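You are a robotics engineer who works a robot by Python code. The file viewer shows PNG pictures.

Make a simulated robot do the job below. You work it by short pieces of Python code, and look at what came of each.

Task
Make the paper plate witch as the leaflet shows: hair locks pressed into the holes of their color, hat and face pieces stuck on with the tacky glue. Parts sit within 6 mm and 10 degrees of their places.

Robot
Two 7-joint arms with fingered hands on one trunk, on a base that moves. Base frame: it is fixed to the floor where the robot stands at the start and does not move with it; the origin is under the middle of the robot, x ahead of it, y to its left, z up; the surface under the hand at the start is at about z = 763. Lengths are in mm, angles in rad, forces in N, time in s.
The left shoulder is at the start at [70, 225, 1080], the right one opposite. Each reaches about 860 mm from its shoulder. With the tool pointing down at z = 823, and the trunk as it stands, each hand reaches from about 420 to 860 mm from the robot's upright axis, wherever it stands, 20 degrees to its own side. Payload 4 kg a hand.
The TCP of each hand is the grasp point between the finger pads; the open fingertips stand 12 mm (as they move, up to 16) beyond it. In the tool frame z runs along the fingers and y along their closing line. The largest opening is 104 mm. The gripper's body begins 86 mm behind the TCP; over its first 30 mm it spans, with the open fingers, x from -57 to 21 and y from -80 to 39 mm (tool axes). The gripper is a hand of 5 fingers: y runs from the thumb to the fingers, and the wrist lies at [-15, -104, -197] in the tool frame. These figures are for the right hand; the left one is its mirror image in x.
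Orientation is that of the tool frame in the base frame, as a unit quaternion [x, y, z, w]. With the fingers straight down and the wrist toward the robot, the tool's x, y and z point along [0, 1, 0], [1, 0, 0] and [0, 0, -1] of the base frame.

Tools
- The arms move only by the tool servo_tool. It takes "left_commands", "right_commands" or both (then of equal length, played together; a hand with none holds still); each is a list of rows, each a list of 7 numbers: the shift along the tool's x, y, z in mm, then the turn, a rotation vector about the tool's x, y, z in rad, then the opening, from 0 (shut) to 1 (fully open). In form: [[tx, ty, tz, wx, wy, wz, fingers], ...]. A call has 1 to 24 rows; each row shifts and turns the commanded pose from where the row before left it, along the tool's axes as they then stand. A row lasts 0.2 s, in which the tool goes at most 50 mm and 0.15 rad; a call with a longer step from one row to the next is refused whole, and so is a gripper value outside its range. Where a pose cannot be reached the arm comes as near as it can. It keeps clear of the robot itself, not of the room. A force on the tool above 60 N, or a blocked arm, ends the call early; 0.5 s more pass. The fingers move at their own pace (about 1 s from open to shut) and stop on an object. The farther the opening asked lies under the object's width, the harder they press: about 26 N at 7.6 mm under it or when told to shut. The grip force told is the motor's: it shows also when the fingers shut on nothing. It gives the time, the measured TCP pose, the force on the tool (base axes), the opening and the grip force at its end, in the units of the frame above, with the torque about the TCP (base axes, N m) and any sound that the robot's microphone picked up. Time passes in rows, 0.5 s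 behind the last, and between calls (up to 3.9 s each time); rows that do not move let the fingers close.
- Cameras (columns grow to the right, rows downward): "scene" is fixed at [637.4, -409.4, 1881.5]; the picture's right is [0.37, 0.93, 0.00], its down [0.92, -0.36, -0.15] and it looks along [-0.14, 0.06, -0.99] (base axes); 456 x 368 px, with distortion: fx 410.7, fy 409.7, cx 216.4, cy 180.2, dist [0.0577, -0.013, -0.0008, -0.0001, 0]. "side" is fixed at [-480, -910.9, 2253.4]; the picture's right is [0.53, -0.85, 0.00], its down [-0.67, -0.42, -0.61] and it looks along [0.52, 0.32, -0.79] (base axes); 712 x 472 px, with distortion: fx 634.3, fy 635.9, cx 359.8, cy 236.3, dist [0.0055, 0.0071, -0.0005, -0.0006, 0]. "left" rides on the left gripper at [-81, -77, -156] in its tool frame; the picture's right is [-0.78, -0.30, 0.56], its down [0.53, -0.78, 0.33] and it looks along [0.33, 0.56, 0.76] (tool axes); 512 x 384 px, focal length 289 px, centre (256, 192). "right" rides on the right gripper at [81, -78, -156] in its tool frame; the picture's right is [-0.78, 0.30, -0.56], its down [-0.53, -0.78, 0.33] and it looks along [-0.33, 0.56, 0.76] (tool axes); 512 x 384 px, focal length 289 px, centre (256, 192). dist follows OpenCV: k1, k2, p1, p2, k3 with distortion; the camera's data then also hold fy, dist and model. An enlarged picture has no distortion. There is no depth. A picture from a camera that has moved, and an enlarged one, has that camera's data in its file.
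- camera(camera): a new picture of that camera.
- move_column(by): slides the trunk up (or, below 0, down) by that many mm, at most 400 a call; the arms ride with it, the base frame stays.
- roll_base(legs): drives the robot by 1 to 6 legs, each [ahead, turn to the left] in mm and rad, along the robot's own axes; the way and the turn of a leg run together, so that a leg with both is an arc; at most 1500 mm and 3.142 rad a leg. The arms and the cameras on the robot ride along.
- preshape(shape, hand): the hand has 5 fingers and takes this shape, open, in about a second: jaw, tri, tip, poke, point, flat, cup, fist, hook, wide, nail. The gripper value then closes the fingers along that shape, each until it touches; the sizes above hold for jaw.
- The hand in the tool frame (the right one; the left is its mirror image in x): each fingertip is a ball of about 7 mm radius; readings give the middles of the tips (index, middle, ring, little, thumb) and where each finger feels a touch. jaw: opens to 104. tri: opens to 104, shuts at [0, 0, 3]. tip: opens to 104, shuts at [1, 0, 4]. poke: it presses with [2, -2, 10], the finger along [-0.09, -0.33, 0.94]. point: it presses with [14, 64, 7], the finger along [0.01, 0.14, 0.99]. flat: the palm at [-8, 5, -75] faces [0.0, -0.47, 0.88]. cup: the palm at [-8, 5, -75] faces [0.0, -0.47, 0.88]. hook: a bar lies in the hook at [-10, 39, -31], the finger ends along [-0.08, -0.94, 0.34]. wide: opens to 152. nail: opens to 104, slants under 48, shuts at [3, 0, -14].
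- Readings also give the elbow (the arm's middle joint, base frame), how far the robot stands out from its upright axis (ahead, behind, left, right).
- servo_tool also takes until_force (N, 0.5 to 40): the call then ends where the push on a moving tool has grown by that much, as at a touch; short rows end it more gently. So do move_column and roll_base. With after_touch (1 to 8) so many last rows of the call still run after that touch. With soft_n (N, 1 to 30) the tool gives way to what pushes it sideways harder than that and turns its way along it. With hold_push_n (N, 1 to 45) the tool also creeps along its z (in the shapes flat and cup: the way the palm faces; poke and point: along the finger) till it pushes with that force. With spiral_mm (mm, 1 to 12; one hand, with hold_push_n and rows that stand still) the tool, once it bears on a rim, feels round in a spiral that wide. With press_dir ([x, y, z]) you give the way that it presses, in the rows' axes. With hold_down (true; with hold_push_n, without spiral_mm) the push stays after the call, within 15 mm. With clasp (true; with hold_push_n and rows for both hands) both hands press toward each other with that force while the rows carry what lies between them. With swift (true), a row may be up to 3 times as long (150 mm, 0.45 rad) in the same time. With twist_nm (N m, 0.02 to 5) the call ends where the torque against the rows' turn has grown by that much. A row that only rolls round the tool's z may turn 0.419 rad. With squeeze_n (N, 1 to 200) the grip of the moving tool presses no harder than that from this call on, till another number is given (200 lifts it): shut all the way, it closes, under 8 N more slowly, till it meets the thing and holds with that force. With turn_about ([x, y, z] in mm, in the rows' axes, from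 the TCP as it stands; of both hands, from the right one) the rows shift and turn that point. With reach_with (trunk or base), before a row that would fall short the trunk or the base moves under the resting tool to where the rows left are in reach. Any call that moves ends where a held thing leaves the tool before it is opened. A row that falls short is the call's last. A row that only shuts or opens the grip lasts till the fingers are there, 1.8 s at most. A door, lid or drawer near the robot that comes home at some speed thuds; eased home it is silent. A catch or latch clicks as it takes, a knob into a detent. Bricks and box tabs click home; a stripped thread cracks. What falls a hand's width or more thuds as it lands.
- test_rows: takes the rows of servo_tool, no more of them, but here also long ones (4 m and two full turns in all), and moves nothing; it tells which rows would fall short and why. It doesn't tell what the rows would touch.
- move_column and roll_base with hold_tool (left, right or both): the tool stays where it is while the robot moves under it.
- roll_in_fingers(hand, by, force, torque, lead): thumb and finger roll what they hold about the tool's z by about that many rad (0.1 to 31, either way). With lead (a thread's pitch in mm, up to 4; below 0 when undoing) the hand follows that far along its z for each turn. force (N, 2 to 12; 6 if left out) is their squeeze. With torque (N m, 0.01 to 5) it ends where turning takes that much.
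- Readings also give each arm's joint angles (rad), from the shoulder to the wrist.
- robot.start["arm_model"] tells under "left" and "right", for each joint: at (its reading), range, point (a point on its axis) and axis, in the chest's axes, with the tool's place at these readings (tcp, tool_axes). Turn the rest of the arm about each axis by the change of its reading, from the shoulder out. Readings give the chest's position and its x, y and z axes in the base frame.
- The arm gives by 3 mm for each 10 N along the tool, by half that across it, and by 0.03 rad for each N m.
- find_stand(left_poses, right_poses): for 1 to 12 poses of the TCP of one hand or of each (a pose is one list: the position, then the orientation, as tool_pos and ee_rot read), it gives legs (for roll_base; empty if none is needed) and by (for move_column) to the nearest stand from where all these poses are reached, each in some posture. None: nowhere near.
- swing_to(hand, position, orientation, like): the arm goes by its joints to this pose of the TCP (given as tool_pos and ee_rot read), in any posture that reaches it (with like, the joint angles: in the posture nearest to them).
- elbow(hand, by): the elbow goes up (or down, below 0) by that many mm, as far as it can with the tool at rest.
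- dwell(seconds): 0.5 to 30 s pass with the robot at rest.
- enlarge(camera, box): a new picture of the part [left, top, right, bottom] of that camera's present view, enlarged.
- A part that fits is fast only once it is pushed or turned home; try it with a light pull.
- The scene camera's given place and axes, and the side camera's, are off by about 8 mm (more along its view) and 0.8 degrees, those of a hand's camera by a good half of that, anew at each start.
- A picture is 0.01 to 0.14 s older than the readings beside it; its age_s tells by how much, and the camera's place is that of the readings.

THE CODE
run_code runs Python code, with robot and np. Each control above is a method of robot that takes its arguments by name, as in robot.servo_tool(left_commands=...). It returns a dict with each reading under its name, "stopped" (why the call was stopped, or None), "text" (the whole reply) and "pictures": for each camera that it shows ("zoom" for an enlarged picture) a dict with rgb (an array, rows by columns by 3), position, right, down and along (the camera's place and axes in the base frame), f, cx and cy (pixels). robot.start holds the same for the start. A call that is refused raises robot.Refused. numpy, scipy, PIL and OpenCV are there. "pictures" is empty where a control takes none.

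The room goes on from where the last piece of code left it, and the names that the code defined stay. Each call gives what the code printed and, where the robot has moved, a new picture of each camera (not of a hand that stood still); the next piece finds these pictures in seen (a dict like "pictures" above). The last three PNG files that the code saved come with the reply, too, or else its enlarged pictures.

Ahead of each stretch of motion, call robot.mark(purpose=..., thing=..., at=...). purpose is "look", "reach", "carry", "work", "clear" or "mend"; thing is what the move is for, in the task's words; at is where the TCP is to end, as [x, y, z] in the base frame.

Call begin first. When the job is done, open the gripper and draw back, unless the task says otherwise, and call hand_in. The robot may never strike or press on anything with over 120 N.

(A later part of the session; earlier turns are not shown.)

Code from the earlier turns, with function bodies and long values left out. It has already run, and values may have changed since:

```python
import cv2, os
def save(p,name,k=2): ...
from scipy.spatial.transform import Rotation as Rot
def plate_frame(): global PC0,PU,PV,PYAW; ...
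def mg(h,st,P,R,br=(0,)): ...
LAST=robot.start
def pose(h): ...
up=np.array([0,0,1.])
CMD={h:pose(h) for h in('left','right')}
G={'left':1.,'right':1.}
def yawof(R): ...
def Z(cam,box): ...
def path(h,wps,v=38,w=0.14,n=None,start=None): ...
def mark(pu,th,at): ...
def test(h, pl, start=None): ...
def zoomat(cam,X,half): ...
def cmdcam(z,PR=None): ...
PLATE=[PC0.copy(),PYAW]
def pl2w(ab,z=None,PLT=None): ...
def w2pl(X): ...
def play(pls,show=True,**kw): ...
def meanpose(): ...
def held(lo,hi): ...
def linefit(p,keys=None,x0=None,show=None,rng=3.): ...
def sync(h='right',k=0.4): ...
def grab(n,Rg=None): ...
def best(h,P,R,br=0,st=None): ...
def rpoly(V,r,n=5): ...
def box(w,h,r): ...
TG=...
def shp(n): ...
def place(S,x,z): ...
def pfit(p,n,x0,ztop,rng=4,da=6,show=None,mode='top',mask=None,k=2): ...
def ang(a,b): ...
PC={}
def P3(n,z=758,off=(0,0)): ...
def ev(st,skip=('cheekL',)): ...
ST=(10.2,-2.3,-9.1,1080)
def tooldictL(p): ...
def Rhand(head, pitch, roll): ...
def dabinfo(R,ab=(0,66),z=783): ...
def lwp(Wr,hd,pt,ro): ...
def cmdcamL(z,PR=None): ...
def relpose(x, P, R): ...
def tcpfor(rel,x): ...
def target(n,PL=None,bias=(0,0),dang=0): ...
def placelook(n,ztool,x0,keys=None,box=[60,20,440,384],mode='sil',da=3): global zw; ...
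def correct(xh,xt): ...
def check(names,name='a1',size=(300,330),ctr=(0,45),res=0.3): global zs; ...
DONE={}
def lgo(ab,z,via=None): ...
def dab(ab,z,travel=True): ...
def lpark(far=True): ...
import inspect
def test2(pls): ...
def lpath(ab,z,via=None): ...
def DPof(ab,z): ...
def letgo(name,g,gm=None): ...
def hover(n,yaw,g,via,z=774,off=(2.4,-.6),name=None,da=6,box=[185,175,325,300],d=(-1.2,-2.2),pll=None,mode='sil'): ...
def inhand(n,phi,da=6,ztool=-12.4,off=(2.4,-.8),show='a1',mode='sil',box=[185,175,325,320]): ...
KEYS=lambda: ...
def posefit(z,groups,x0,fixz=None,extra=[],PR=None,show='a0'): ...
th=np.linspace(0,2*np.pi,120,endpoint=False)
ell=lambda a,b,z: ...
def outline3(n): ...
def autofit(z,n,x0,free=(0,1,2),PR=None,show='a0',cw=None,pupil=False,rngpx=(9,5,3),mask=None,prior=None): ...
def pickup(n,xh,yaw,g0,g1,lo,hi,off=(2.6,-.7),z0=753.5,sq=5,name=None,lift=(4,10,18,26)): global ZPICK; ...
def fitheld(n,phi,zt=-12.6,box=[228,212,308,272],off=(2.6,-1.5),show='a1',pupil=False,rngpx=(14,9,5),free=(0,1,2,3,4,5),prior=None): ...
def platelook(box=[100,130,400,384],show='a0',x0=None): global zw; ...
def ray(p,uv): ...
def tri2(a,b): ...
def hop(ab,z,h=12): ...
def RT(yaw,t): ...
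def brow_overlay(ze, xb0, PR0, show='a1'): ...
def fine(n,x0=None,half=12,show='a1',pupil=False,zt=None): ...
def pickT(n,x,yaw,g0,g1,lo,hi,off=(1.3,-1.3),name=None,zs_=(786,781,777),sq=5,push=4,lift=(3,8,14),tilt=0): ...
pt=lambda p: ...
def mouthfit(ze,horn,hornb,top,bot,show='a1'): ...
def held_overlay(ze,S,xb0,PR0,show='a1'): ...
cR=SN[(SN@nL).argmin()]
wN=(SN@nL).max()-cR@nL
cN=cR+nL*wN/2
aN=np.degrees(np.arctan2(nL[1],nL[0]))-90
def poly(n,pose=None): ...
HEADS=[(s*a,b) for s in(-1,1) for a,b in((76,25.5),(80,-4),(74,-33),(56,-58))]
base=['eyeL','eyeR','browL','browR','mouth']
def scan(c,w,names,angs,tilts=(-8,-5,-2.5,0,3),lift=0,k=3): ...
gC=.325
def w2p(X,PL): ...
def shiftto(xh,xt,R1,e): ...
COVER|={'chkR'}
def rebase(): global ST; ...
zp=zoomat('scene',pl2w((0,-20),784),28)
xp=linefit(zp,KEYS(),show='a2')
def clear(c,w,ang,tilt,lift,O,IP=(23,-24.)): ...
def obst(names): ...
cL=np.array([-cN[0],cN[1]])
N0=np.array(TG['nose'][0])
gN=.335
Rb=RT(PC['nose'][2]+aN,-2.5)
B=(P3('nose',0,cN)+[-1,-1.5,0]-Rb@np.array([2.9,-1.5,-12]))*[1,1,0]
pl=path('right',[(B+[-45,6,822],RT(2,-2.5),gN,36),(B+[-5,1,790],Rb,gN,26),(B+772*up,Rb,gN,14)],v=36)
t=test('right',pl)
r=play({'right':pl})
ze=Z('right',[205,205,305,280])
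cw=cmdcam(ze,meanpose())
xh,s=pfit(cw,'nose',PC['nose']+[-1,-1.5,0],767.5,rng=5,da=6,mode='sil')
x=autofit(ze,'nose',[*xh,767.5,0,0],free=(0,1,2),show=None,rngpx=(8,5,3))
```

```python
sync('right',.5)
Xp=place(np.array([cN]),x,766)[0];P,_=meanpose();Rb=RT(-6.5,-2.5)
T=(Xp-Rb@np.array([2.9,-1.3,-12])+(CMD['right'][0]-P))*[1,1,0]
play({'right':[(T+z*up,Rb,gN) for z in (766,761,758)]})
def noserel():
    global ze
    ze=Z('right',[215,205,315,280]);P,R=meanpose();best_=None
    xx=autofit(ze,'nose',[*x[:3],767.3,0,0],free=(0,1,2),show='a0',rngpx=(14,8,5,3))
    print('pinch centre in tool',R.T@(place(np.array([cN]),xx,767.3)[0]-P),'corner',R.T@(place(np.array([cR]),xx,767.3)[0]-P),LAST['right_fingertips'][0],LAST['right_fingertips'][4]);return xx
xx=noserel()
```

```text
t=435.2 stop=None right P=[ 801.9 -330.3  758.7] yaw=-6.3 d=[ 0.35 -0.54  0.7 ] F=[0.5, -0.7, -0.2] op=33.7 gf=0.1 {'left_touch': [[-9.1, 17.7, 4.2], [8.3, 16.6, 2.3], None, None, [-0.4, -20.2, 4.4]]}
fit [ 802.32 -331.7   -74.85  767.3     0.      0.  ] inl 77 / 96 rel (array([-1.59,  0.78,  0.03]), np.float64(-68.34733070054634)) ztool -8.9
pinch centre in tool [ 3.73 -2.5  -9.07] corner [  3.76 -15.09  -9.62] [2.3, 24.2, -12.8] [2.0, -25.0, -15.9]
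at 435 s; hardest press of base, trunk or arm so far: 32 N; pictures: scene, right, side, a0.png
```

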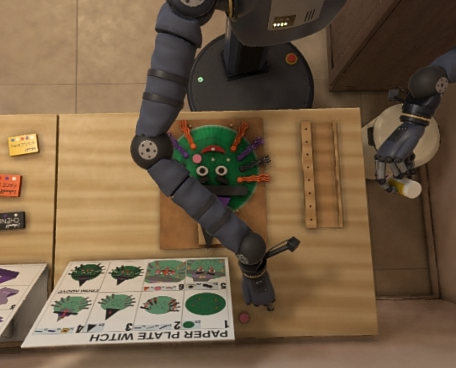

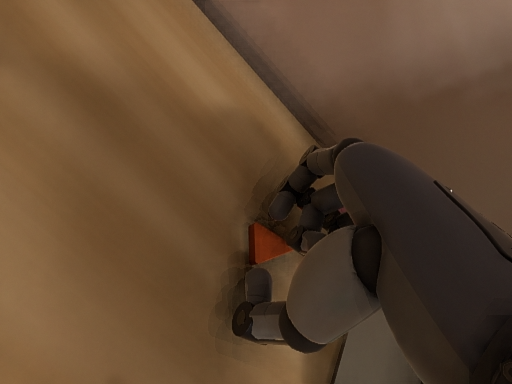

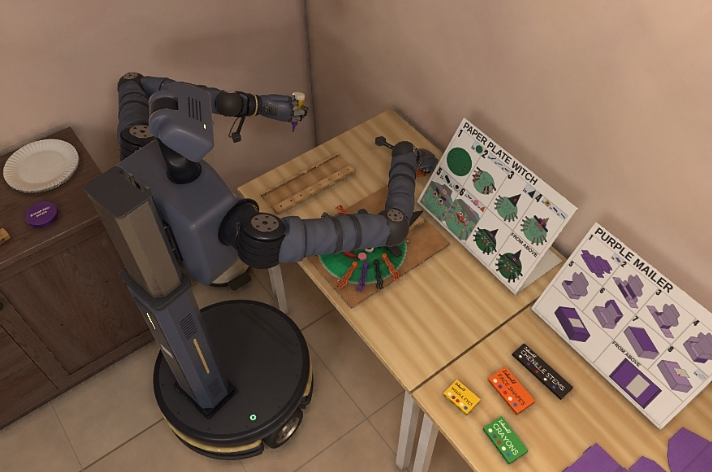

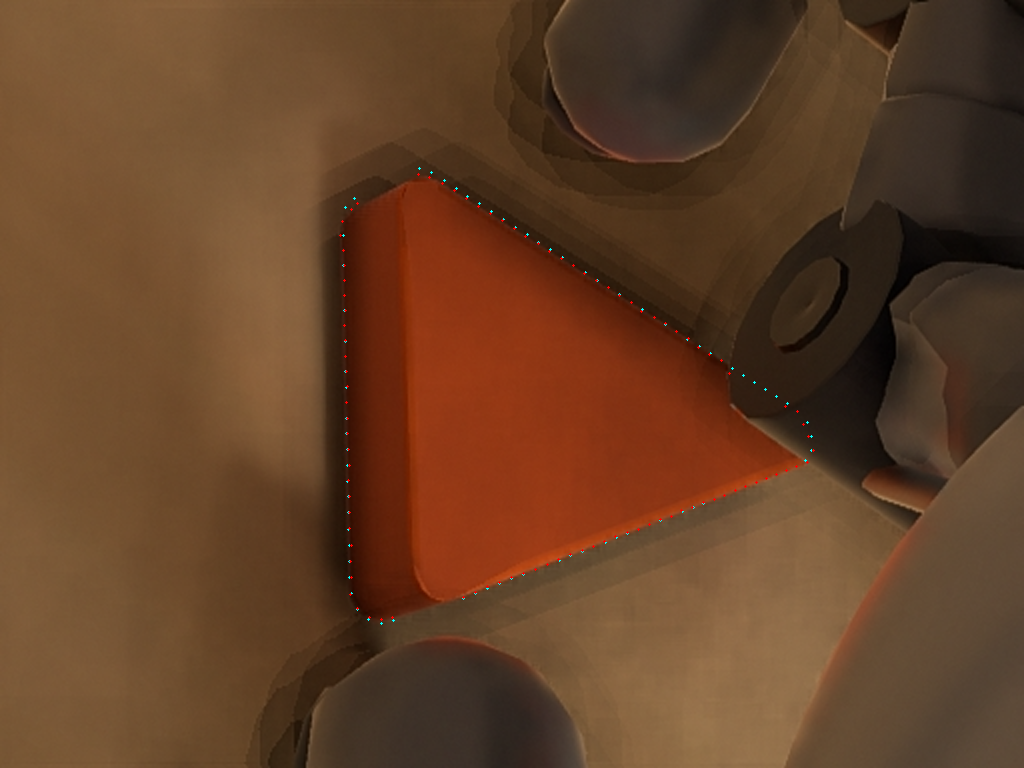

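```python
T=T+Rb@np.array([.8,-1.,0])*[1,1,0]
r=play({'right':[(T+z*up,Rb,gN) for z in (756.5,755,753.5,752,750.5,749,747.5)]},until_force=3)
ze=Z('right',[215,205,315,280]);P,R=meanpose()
xx=autofit(ze,'nose',[*xx[:3],P[2]+13.2,0,0],free=(0,1,2),show='a0',rngpx=(14,8,5,3))
print('pinch centre in tool',R.T@(place(np.array([cN]),xx,xx[3])[0]-P),LAST['right_fingertips'][0],LAST['right_fingertips'][4])
```

```text
t=437.0 stop=stopped in row 6 (ri right P=[ 800.6 -329.1  754.8] yaw=-6.3 d=[-0.05 -0.25  0.  ] F=[0.5, 0.0, 1.9] op=34.9 gf=0.1 {'left_touch': [[-9.3, 17.0, 4.5], [8.2, 17.0, 3.2], None, None, [0.5, -20.1, 4.0]], 'right_touch': [None, None, None, None, [-1.8, -26.9, -7.6]]}
fit [ 802.61 -332.61  -75.    768.      0.      0.  ] inl 78 / 92 rel (array([-3.39,  2.38,  0.1 ]), np.float64(-68.50256193597497)) ztool -13.2
pinch centre in tool [  1.94  -0.7  -13.24] [2.3, 24.2, -12.8] [1.5, -26.3, -15.3]
at 437 s; hardest press of base, trunk or arm so far: 32 N; pictures: scene, right, side, a0.png
```

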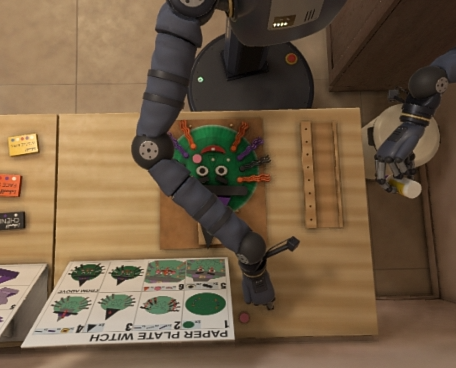

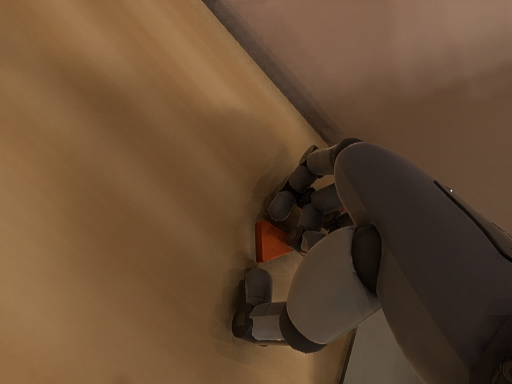

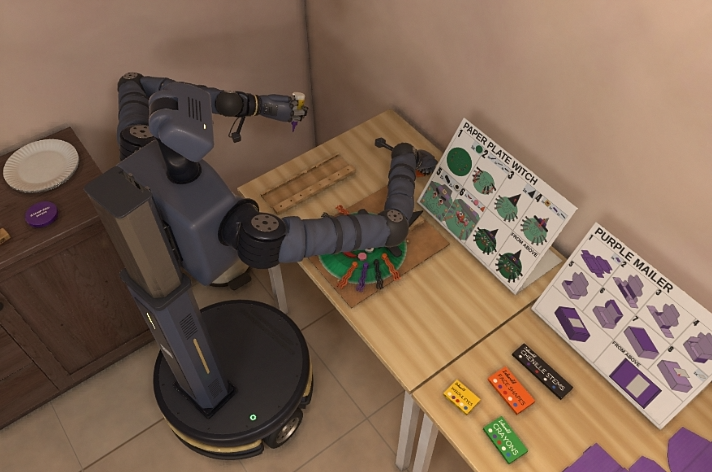

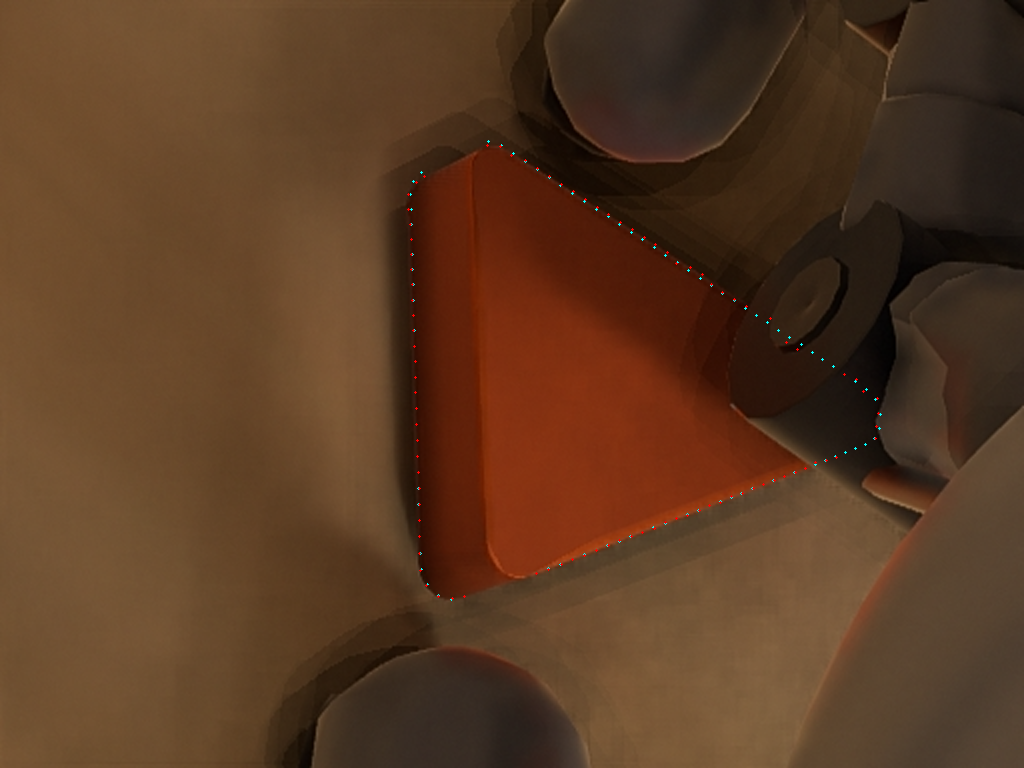

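```python
P,R=CMD['right'];mark('carry','nose',P+25*up)
r=play({'right':[(P,R,0.)]*2},squeeze_n=5,hold_push_n=3);print(r['right_fingertips'])
if held(19,30):
    P=CMD['right'][0];r=play({'right':[(P+dz*up,R,0.) for dz in (3,8,14)]});print(r['right_fingertips'])
ze=Z('right',[215,205,315,280]);P,R=meanpose()
xn=autofit(ze,'nose',[*xx[:3],P[2]+12.8,0,0],free=(0,1,2),show=None,rngpx=(14,8,5))
xn=autofit(ze,'nose',xn,free=(0,1,2,4,5),show='a0',rngpx=(8,5,3))
```

```text
t=438.7 stop=None right P=[ 800.3 -329.5  754.7] yaw=-6.3 d=[-0.36 -0.65 -0.01] F=[-1.4, 0.5, 4.0] op=19.2 gf=5.1 {'left_touch': [[-8.1, 18.2, 3.5], [8.6, 16.6, 2.3], None, None, [0.0, -20.6, 3.9]], 'right_touch': [[1.2, 12.4, -12.2], None, None, None, [1.8, -13.6, -10.8]]}
[[2.6, 17.3, -14.0], [-8.2, -2.9, -55.1], [-25.1, -6.5, -62.4], [-35.5, -7.1, -68.2], [1.6, -19.4, -15.1]]
t=439.7 stop=None right P=[ 800.8 -330.6  765.7] yaw=-6.4 d=[ 0.14 -1.75 -3.01] F=[0.3, -0.2, -0.4] op=19.0 gf=4.5 {'left_touch': [[-9.4, 18.1, 3.7], [9.3, 17.1, 3.1], None, None, [-0.3, -21.0, 3.9]], 'right_touch': [[2.5, 11.2, -12.2], None, None, None, [2.7, -13.7, -13.0]]}
[[3.5, 16.0, -13.6], [-8.3, -1.2, -57.3], [-24.7, -5.3, -64.5], [-36.7, -5.9, -68.9], [1.6, -19.4, -15.1]]
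fit [ 801.5  -331.67  -75.01  780.01    0.      0.  ] inl 52 / 85 rel (array([-1.85,  0.99,  0.04]), np.float64(-68.51416258750031)) ztool -12.8
fit [ 801.72 -331.73  -75.58  780.01    4.2    -1.37] inl 66 / 82 rel (array([-1.88,  1.21,  0.05]), np.float64(-69.08474687400394)) ztool -12.8
at 440 s; hardest press of base, trunk or arm so far: 32 N; pictures: scene, right, side, a0.png
```

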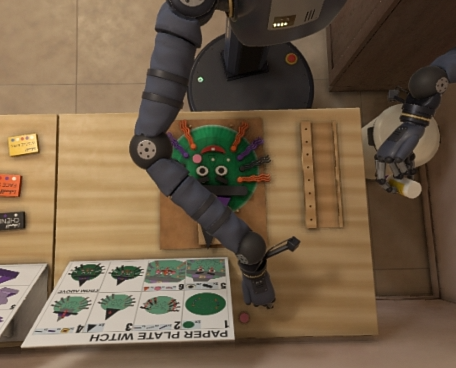

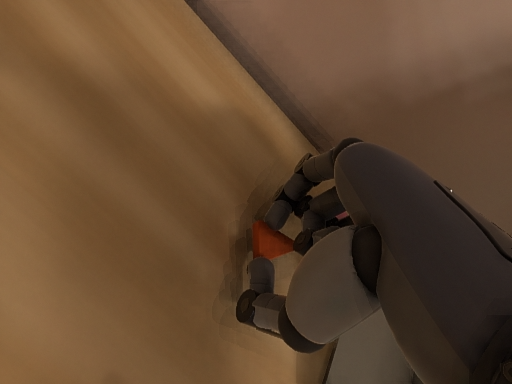

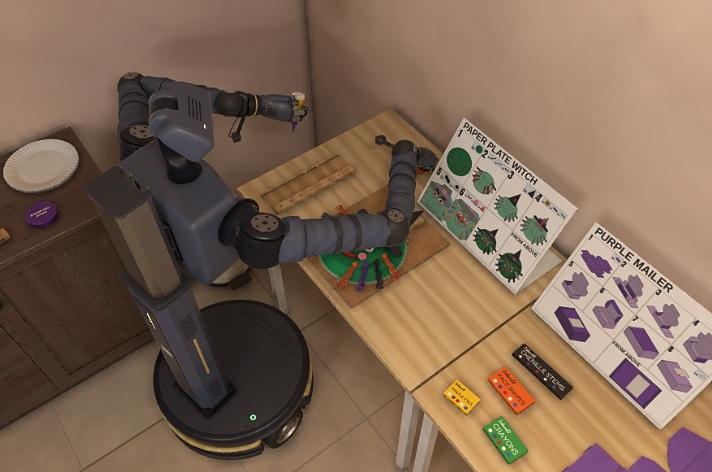

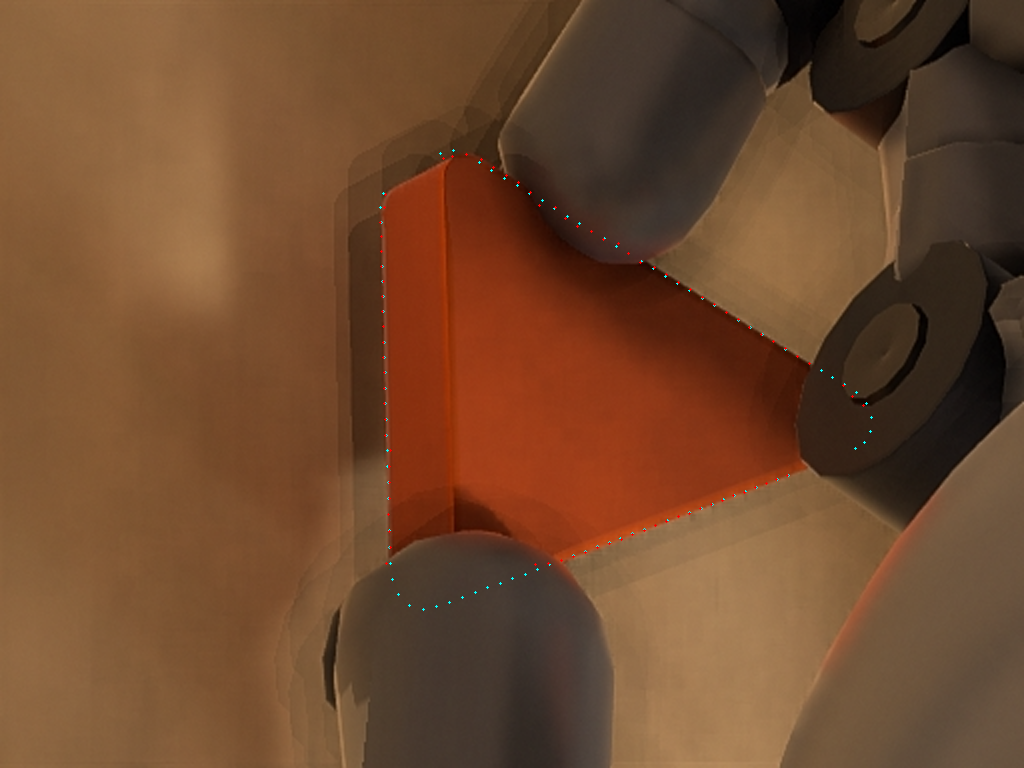

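```python
PRN=tuple(a.copy() for a in meanpose());eN=PRN[1].T@(np.array([xn[0],xn[1],xn[3]])-PRN[0]);relN=xn[2]+.3-yawof(PRN[1]);sync('right',.4)
xt=target('nose',bias=(-.3,.5))+[-1,-2,0];R1=RT(xt[2]-relN,5);T=(np.r_[xt[:2],0]-R1@eN)*[1,1,0];print(T,yawof(R1),best('right',T+778*up,R1))
P,R=CMD['right']
pl=path('right',[(P+[-22,6,34],RT(-4,-2),0.,20),(np.array([630,-306,830.]),RT(20,1),0.,42),(T+[46,2,820],RT(42,4.5),0.,38),(T+[5,0,804],R1,0.,22),(T+789*up,R1,0.,13)],v=34,w=.13)
t=test('right',pl+[(T+776*up,R1,0.)]);print(t[:400]);assert t.startswith('every')
mark('carry','nose',T+777*up)
r=play({'right':pl});print(r['right_fingertips'],r['right_elbow'],r['right_joint angles'])
PL=platelook(box=[130,110,400,350])
ze=Z('right',[215,205,315,280]);SNo=outline3('nose');xh=held_overlay(ze,SNo,xn,PRN,show=None or 'a1');P,R=meanpose()
x2=autofit(ze,'nose',[xh[0],xh[1],xh[3],xh[2],0,0],free=(0,1,2,4,5),show='a1',rngpx=(12,8,5,3));print(xh,target('nose',PL))
```

```text
[ 433.29 -320.4    -0.  ] 43.75338982204718 19 [ 1.36  1.48 -1.74  2.35  1.29 -0.76 -0.02] elbow [ 117.25 -551.9  1066.31] m 0.16
every row is in reach
t=442.7 stop=None right P=[ 432.2 -322.6  787.4] yaw=43.4 d=[-1.09 -2.2  -1.6 ] F=[0.4, -0.8, 0.1] op=19.0 gf=4.9 {'left_touch': [[-9.0, 18.0, 4.2], [8.9, 16.8, 2.6], None, None, [-0.1, -19.7, 3.8]], 'right_touch': [[1.6, 12.6, -11.1], None, None, None, [3.4, -13.5, -12.3]]}
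[[3.5, 16.0, -13.6], [-8.3, -1.2, -57.3], [-24.7, -5.3, -64.5], [-36.7, -5.9, -68.9], [1.6, -19.4, -15.1]] [146.6, -580.1, 1065.5] [1.134, 1.485, -1.478, 2.358, 1.314, -0.805, -0.026]
linefit [ 458.62 -331.02  -24.87] score 10.8
plate offset [-2.02 -2.19  0.16]
fit [ 435.92 -320.91  -25.58  800.73    2.95   -8.47] inl 57 / 83 rel (array([-1.77,  2.69, -0.24]), np.float64(-69.33568533948679)) ztool -12.5
[ 436.12 -320.87  800.73  -24.93] [ 435.03 -320.09  -24.87]
at 443 s; hardest press of base, trunk or arm so far: 32 N; pictures: scene, right, side, a0.png, a1.png
```

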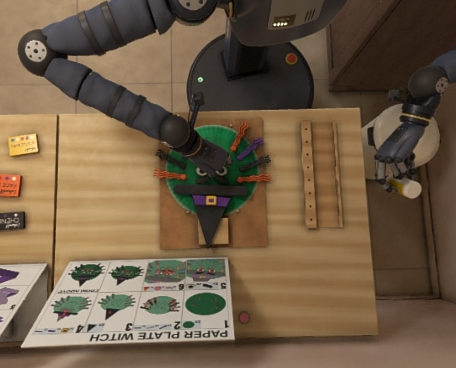

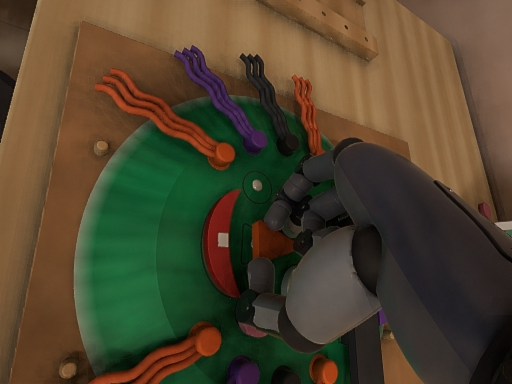

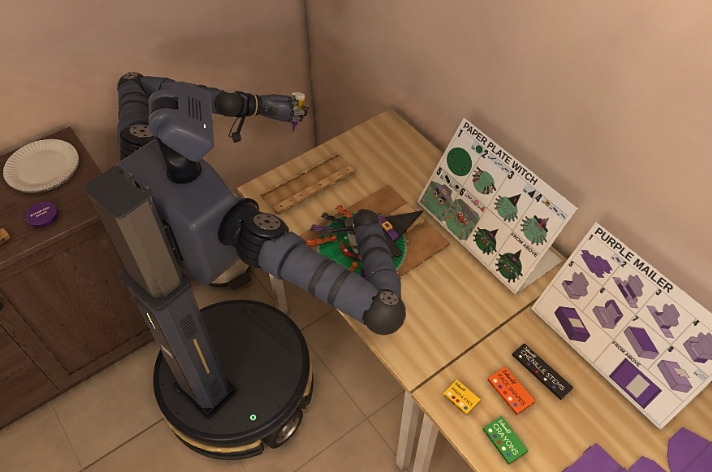

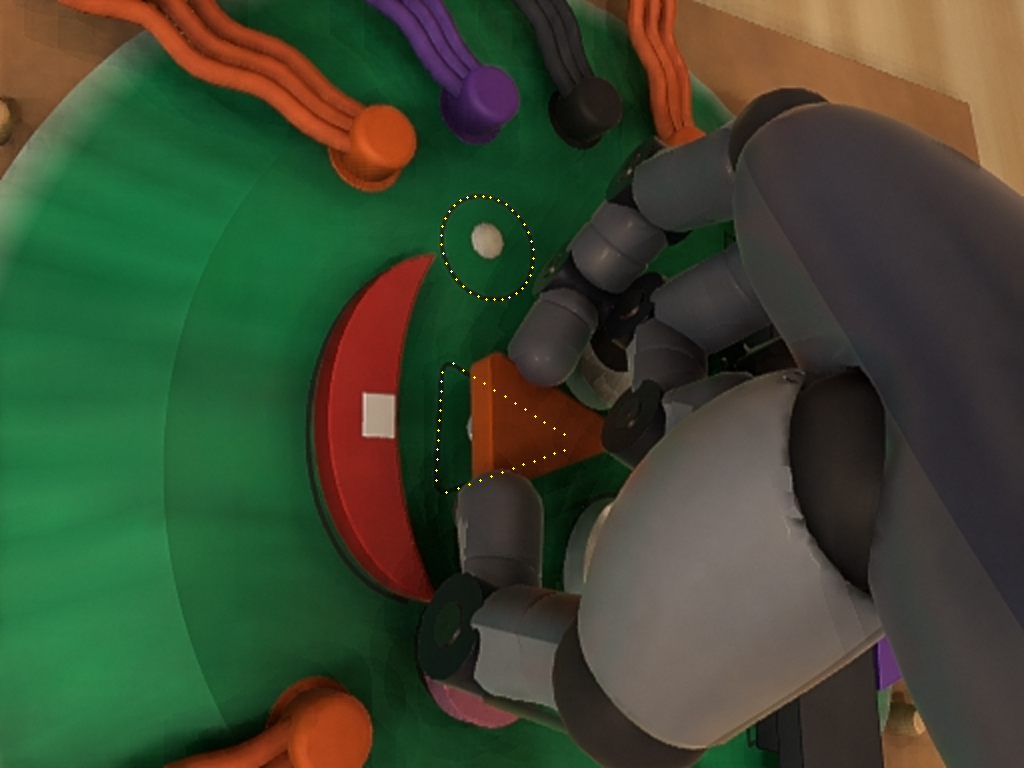

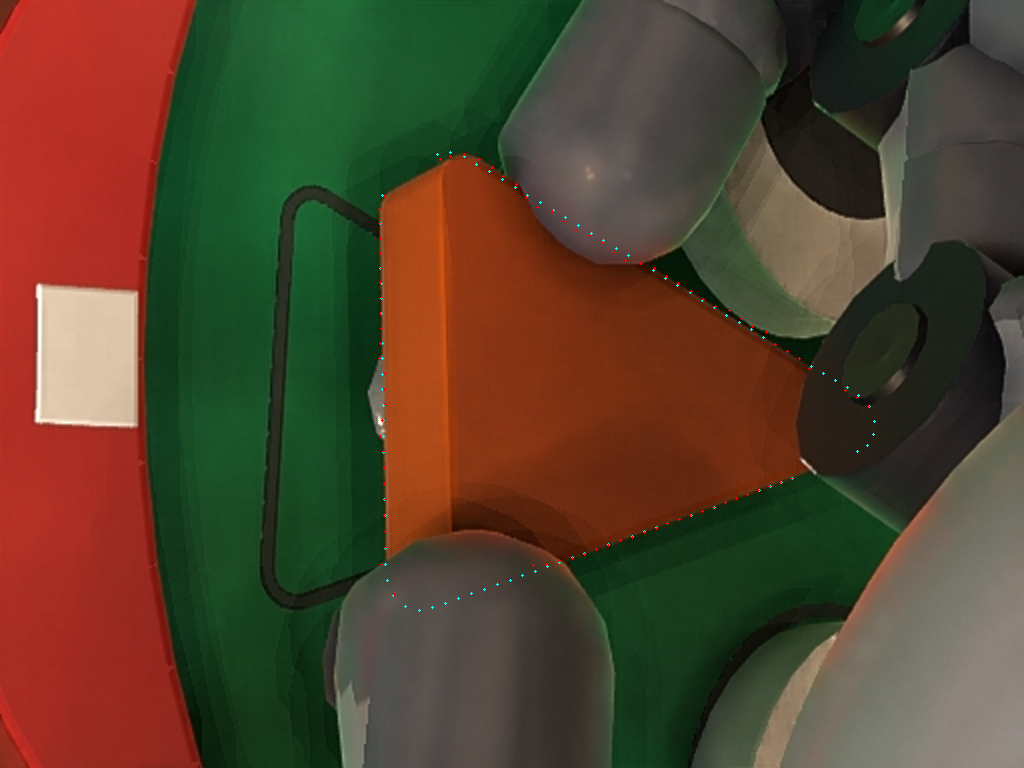

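```python
xt=target('nose',PL,bias=(-.3,0));R1=CMD['right'][1];T=shiftto(np.array([436.,-320.9]),xt,R1,eN)
play({'right':[(T+z*up,R1,0.) for z in (787,784.5)]},show=False)
r=play({'right':[(T+z*up,R1,0.) for z in (782,780,778.5,777,775.5,774,772.5)]},until_force=2.2);print(r['right_fingertips'])
PL=platelook(box=[130,110,400,350])
ze=Z('right',[215,205,315,280]);xh=held_overlay(ze,SNo,xn,PRN,show='a1')
x2=autofit(ze,'nose',[xh[0],xh[1],xh[3],xh[2],3,-8],free=(0,1,2,4,5),show='a1',rngpx=(12,8,5,3));print(xh,target('nose',PL))
```

```text
t=444.9 stop=stopped in row 5 (ri right P=[ 432.1 -320.   778.1] yaw=43.4 d=[-0.34 -0.69  0.  ] F=[0.0, 0.0, 1.4] op=19.1 gf=5.3 {'left_touch': [[-8.3, 18.2, 3.7], [9.1, 17.8, 4.4], None, None, [0.7, -20.2, 4.1]], 'right_touch': [[1.9, 11.3, -11.0], None, None, None, [2.9, -13.1, -11.8]]}
[[3.5, 16.0, -13.6], [-8.3, -1.2, -57.3], [-24.7, -5.3, -64.5], [-36.7, -5.9, -68.9], [1.6, -19.4, -15.1]]
linefit [ 459.4  -330.48  -25.95] score 6.0
plate offset [-1.24 -1.65 -0.91]
fit [ 435.3  -319.39  -25.83  790.63    2.91   -5.89] inl 63 / 84 rel (array([-1.9 ,  2.36, -0.21]), np.float64(-69.58427495324081)) ztool -12.5
[ 435.65 -319.02  790.63  -24.93] [ 436.02 -319.1   -25.95]
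at 445 s; hardest press of base, trunk or arm so far: 32 N; pictures: scene, right, side, a0.png, a1.png
```

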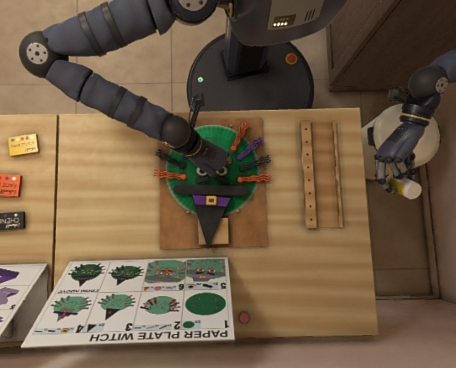

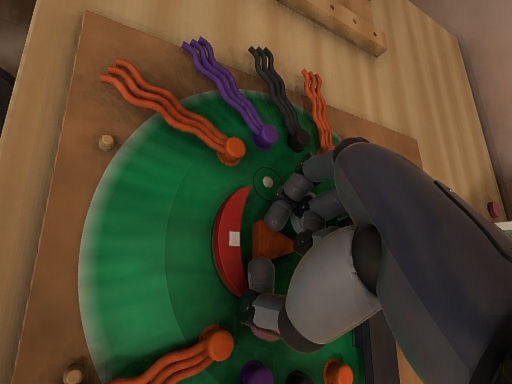

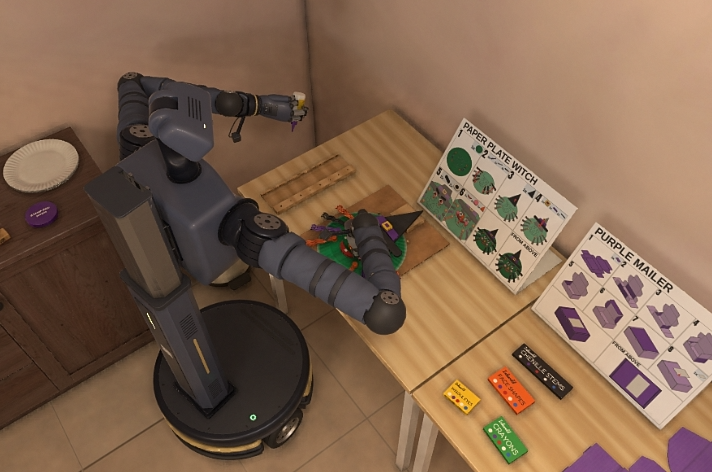

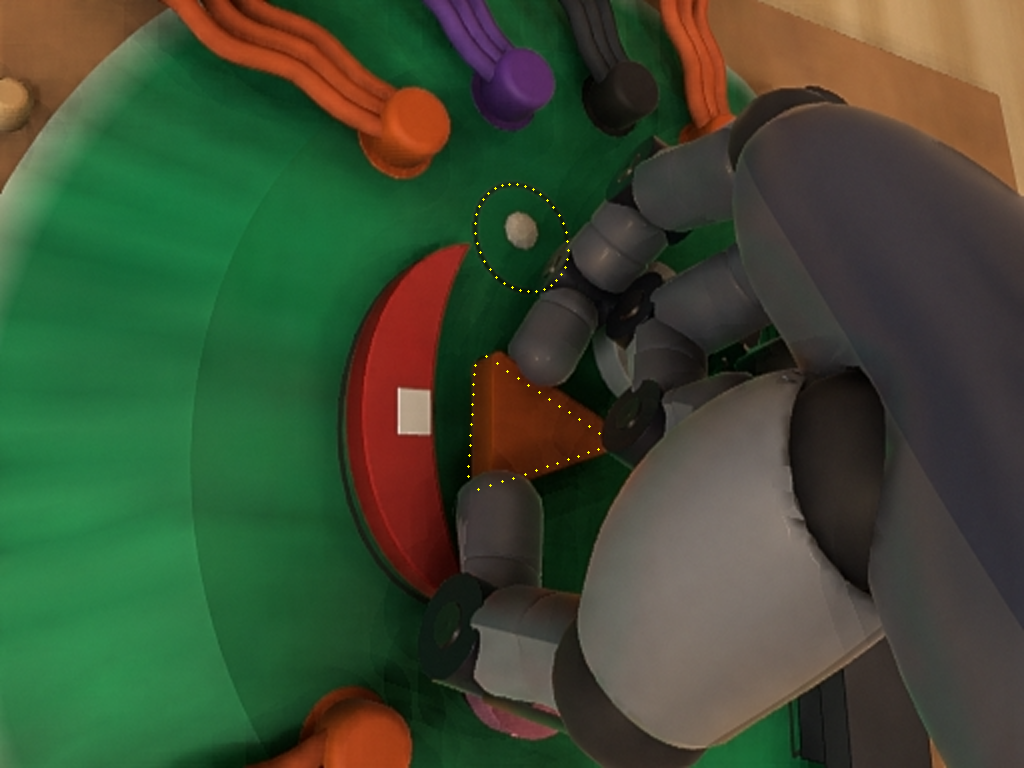

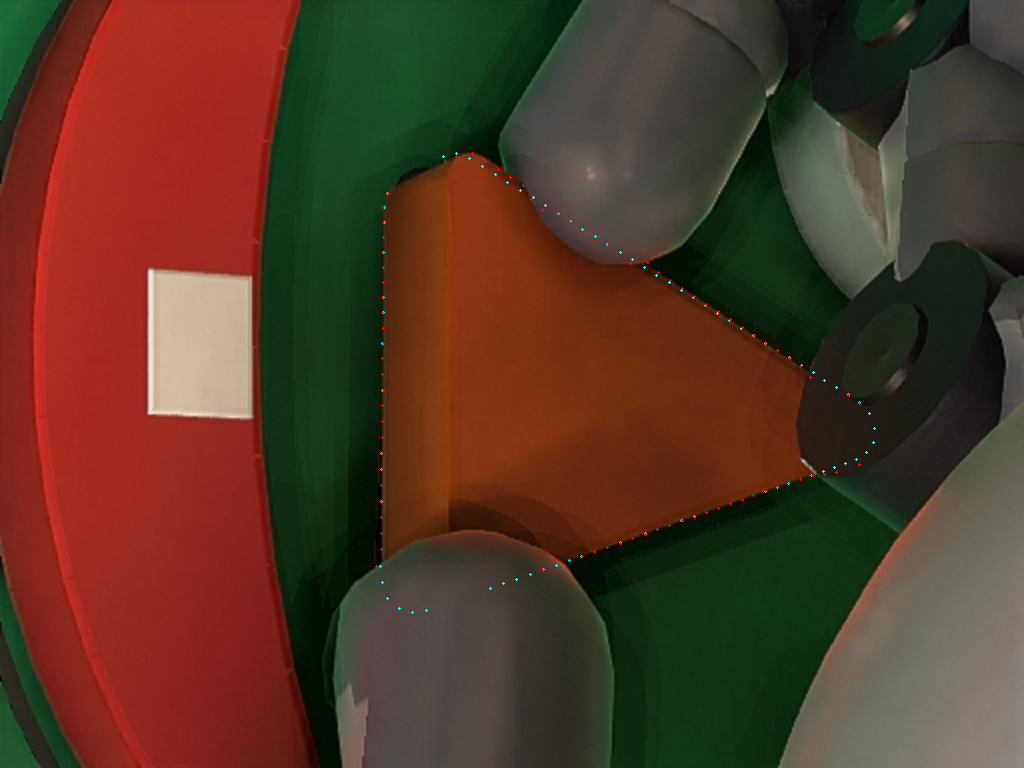

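```python
zq=zoomat('scene',np.array([760,-420,900.]),75);save(zq,'a0',2)
zd=zoomat('side',np.array([760,-400,900.]),75);save(zd,'a1',1.5)
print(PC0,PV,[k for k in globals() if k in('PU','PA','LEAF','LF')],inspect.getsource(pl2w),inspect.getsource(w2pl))
```

```text
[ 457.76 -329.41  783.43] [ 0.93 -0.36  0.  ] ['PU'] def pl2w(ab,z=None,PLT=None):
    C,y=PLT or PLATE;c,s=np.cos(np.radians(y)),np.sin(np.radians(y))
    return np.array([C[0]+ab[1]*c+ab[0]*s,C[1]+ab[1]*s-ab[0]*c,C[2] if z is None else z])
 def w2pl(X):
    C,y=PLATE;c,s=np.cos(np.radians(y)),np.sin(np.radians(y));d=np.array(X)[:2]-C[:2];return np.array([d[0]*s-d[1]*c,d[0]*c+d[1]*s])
at 445 s; hardest press of base, trunk or arm so far: 32 N; pictures: a0.png, a1.png
```

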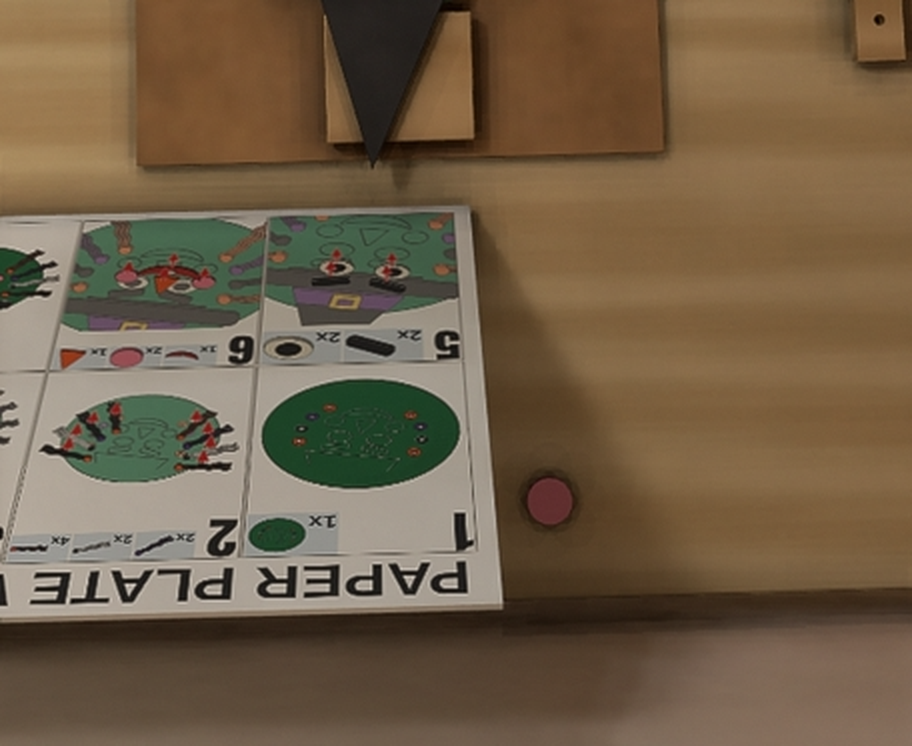

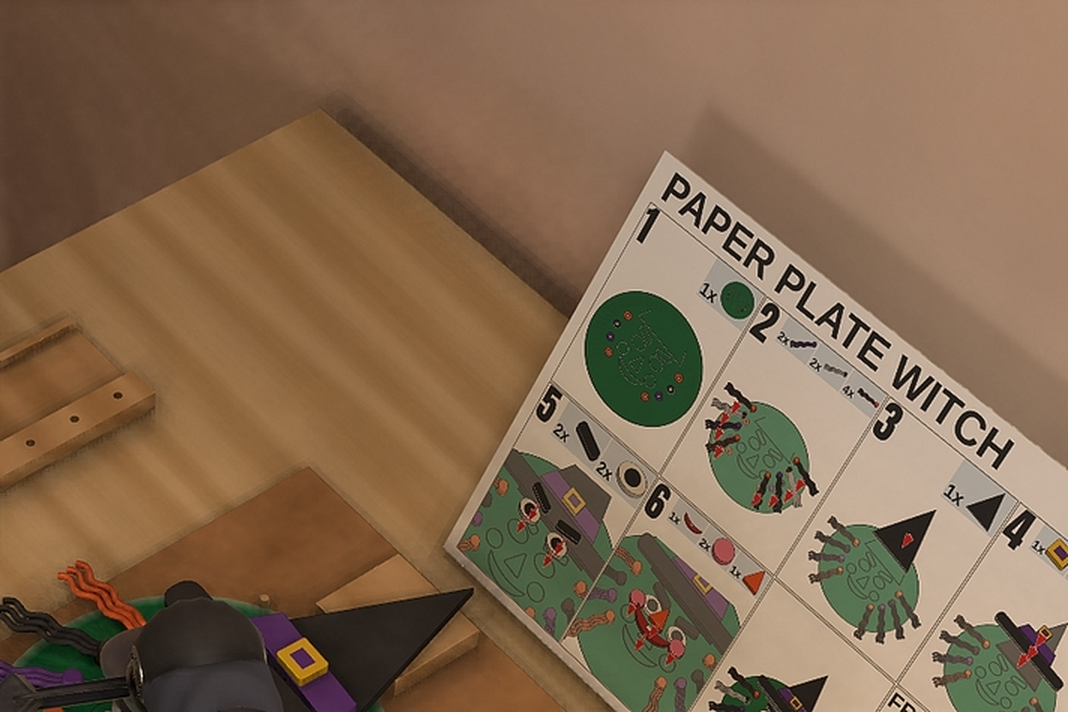

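```python
LT,e1=tri2(ray(zq,np.array((502,604))/2),ray(zd,np.array((665,151))/1.5));LB,e2=tri2(ray(zq,np.array((470,207))/2),ray(zd,np.array((444,546))/1.5))
o,d=ray(zq,np.array((700,594))/2);TE=o+d*(761.5-o[2])/d[2]
ab0=lambda X:np.array([(X-PC0)@PU,(X-PC0)@PV,X[2]])
print('top',LT,ab0(LT),e1,'bottom',LB,ab0(LB),e2,'table edge',ab0(TE),'cheek',ab0(P3('cheekL',762)))
o,d=ray(zq,np.array((0,216))/2);LB2=o+d*(LB[2]-o[2])/d[2];eu=(LB2-LB)/np.linalg.norm(LB2-LB);ev=LT-LB;LH=np.linalg.norm(ev);ev/=LH;print(eu,ev,eu@ev)
def dsheet(X):
    u=np.clip((X-LB)@eu,0,420);v=np.clip((X-LB)@ev,0,LH);return np.linalg.norm(X-(LB+u[:,None]*eu+v[:,None]*ev),axis=1)
HS=np.array([[-45,15,-92,13],[-46,16,-56,10],[-37,-8,-62,9],[-28,22,-44,10],[-10,26,-33,10],[3,49,-38,9],[2,36,-17,8],[2,-46,-24,11],[5,30,-85,14],[-25,25,-90,14],
 [-36,-20,-105,22],[-36,-55,-116,22],[0,-55,-105,24],[-18,-45,-130,40],[-17,-68,-155,42],[-15,-104,-197,48],[81,-78,-156,25]],float)
def handclear(P,R,el=None):
    X=P+HS[:,:3]@R.T;c=dsheet(X)-HS[:,3];w=(ab0(TE)[1]+5-((X-PC0)@PV+HS[:,3])).min()
    if el is not None:
        W=P+R@[-15,-104,-197];F=W+np.linspace(0,1,8)[:,None]*(np.array(el)-W);c=np.r_[c,(dsheet(F)-46).min()]
    return c.min().round(0),int(c.argmin()),w.round(0)
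def RTR(yaw,t,ro): return RT(yaw,t)@Rot.from_rotvec([0,np.radians(ro),0]).as_matrix()
for yaw in(-25,-35,-45,-55):
    for ro in(0,-5):
        R_=RTR(yaw,-5,ro);P_=P3('cheekL',766)-R_@[2.9,-1.3,-12.6];print(yaw,ro,handclear(P_,R_,(480,-400,1000)),round(mg('right',ST,P_,R_),2),round(mg('right',ST,P_+20*up,R_),2))
```

```text
top [ 836.2  -435.02 1026.04] [  36.12  391.23 1026.04] 1.0078282795559454 bottom [ 697.33 -380.19  765.66] [ 37.88 241.94 765.66] 0.3763723015979168 table edge [155.23 448.95 761.5 ] cheek [ 75.9 397.8 762. ]
[-0.36 -0.93  0.  ] [ 0.46 -0.18  0.87] 0.0024482127701638996
-25 0 (np.float64(-17.0), 14, np.float64(-1.0)) 0.68 0.72
-25 -5 (np.float64(-5.0), 14, np.float64(-1.0)) 0.64 0.68
-35 0 (np.float64(-3.0), 14, np.float64(1.0)) 0.63 0.68
-35 -5 (np.float64(9.0), 14, np.float64(0.0)) 0.55 0.6
-45 0 (np.float64(11.0), 13, np.float64(3.0)) 0.53 0.58
-45 -5 (np.float64(20.0), 13, np.float64(2.0)) 0.36 0.44
-55 0 (np.float64(20.0), 13, np.float64(7.0)) 0.3 0.4
-55 -5 (np.float64(29.0), 13, np.float64(6.0)) -1 -1
at 445 s; hardest press of base, trunk or arm so far: 32 N; pictures: none, as the robot has not moved
```

```python
P,R=CMD['right']
pl0=[(P+.6*up,R,.265),(P+1.8*up,R,.265),(P+4.5*up,R,.265),(P+12*up,R,.265)]
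Rb=RT(-50,-5);B=(P3('cheekL',0)+[-.5,-1.8,0]-Rb@np.array([2.9,-1.3,-12.6]))*[1,1,0];G['right']=.265
pl1=path('right',[(P+[8,2,38],RT(40,3),.28,20),(np.array([660,-280,834.]),RT(-12,-2),gC,44),(B-62*PV+48*PU+808*up,RT(-46,-5),gC,40),(B-8*PV+9*PU+788*up,Rb,gC,26),(B+772*up,Rb,gC,14)],v=36,w=.13,start=(pl0[-1][0],R));G['right']=0.
print([handclear(p,r_)[0] for p,r_,_ in pl1],[handclear(p,r_)[2] for p,r_,_ in pl1[-4:]])
t=test('right',pl0+pl1+[(B+750*up,Rb,gC)]);assert t.startswith('every'),t
assert min(handclear(p,r_)[0] for p,r_,_ in pl1)>10
mark('clear','nose',P+25*up);play({'right':pl0},show=False);COVER|={'nose'}
mark('reach','cheek',B+754*up)
r=play({'right':pl1});print(r['right_fingertips'],r['right_elbow'],handclear(*pose('right'),r['right_elbow']))
ze=Z('right',[208,216,288,276]);cw=cmdcam(ze,meanpose())
xh,s=pfit(cw,'cheekL',PC['cheekL']+[-.5,-1.8,0],767.5,rng=5,da=0,mode='sil')
x=autofit(ze,'cheekL',[*xh,767.5,0,0],free=(0,1),show='a0',rngpx=(8,5,3))
zd=zoomat('side',np.array([780,-380,900.]),60);save(zd,'a1',1.5)
```

```text
[np.float64(228.0), np.float64(225.0), np.float64(215.0), np.float64(200.0), np.float64(178.0), np.float64(155.0), np.float64(134.0), np.float64(115.0), np.float64(99.0), np.float64(78.0), np.float64(55.0), np.float64(36.0), np.float64(30.0), np.float64(23.0), np.float64(23.0), np.float64(16.0), np.float64(11.0), np.float64(9.0)] [np.float64(36.0), np.float64(18.0), np.float64(9.0), np.float64(5.0)]
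Traceback (most recent call last):
  File "code170", line 7, in <module>
    assert min(handclear(p,r_)[0] for p,r_,_ in pl1)>10
           ^^^^^^^^^^^^^^^^^^^^^^^^^^^^^^^^^^^^^^^^^^^^
AssertionError
at 445 s; hardest press of base, trunk or arm so far: 32 N; pictures: scene, side
```

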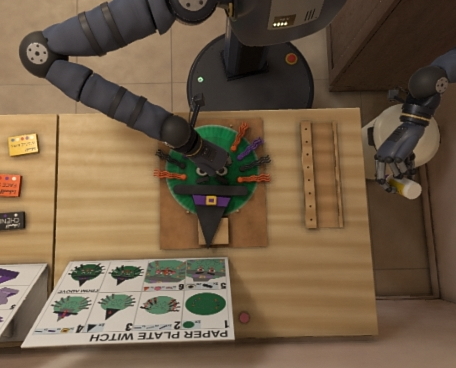

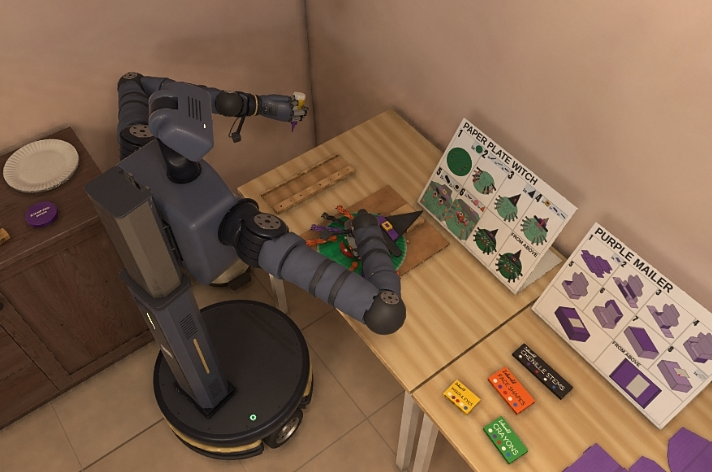

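```python
Rb=RTR(-49,-5,-4);B=(P3('cheekL',0)+[-.5,-1.8,0]-Rb@np.array([2.9,-1.3,-12.6]))*[1,1,0];G['right']=.265
pl1=path('right',[(P+[8,2,38],RT(40,3),.28,20),(np.array([660,-272,830.]),RT(-12,-2),gC,44),(B-62*PV+52*PU+798*up,RTR(-46,-5,-3),gC,40),(B-9*PV+12*PU+780*up,Rb,gC,26),(B+768*up,Rb,gC,14)],v=36,w=.13,start=(pl0[-1][0],R));G['right']=0.
cl=[float(handclear(p,r_)[0]) for p,r_,_ in pl1];print(cl,[float(handclear(p,r_)[2]) for p,r_,_ in pl1[-4:]],handclear(B+753*up,Rb),mg('right',ST,B+750*up,Rb))
t=test('right',pl0+pl1+[(B+750*up,Rb,gC)]);assert t.startswith('every'),t
assert min(cl)>14
mark('clear','nose',P+25*up);play({'right':pl0},show=False);COVER|={'nose'}
mark('reach','cheek',B+754*up)
r=play({'right':pl1});print(r['right_fingertips'],r['right_elbow'],handclear(*pose('right'),r['right_elbow']))
ze=Z('right',[208,216,288,276]);cw=cmdcam(ze,meanpose())
xh,s=pfit(cw,'cheekL',PC['cheekL']+[-.5,-1.8,0],767.5,rng=5,da=0,mode='sil')
x=autofit(ze,'cheekL',[*xh,767.5,0,0],free=(0,1),show='a0',rngpx=(8,5,3))
zd=zoomat('scene',np.array([790,-380,880.]),60);save(zd,'a1',2)
```

```text
[228.0, 225.0, 215.0, 200.0, 179.0, 157.0, 137.0, 119.0, 103.0, 83.0, 61.0, 43.0, 37.0, 32.0, 33.0, 26.0, 21.0, 17.0] [38.0, 19.0, 9.0, 4.0] (np.float64(21.0), 13, np.float64(4.0)) 0.2558613356674294
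t=450.9 stop=None right P=[ 854.2 -405.9  768.4] yaw=-48.9 d=[-0.51  0.36  0.4 ] F=[0.2, -0.3, 0.0] op=32.8 gf=0.0 {'left_touch': [[-8.5, 18.2, 4.0], [9.1, 17.0, 3.3], None, None, [-1.3, -20.7, 3.0]]}
[[1.2, 22.9, -13.9], [-8.2, -3.9, -47.5], [-25.5, -6.6, -55.7], [-37.2, -8.0, -62.0], [2.7, -25.1, -14.2]] [468.2, -323.6, 1009.8] (np.float64(17.0), 13, np.float64(4.0))
fit [ 856.32 -402.71  -21.    767.5     0.      0.  ] inl 75 / 100 rel (array([ 3.6 , -1.31, -0.37]), np.float64(28.000000000000007)) ztool 0.7
at 451 s; hardest press of base, trunk or arm so far: 32 N; pictures: scene, right, side, a0.png, a1.png
```

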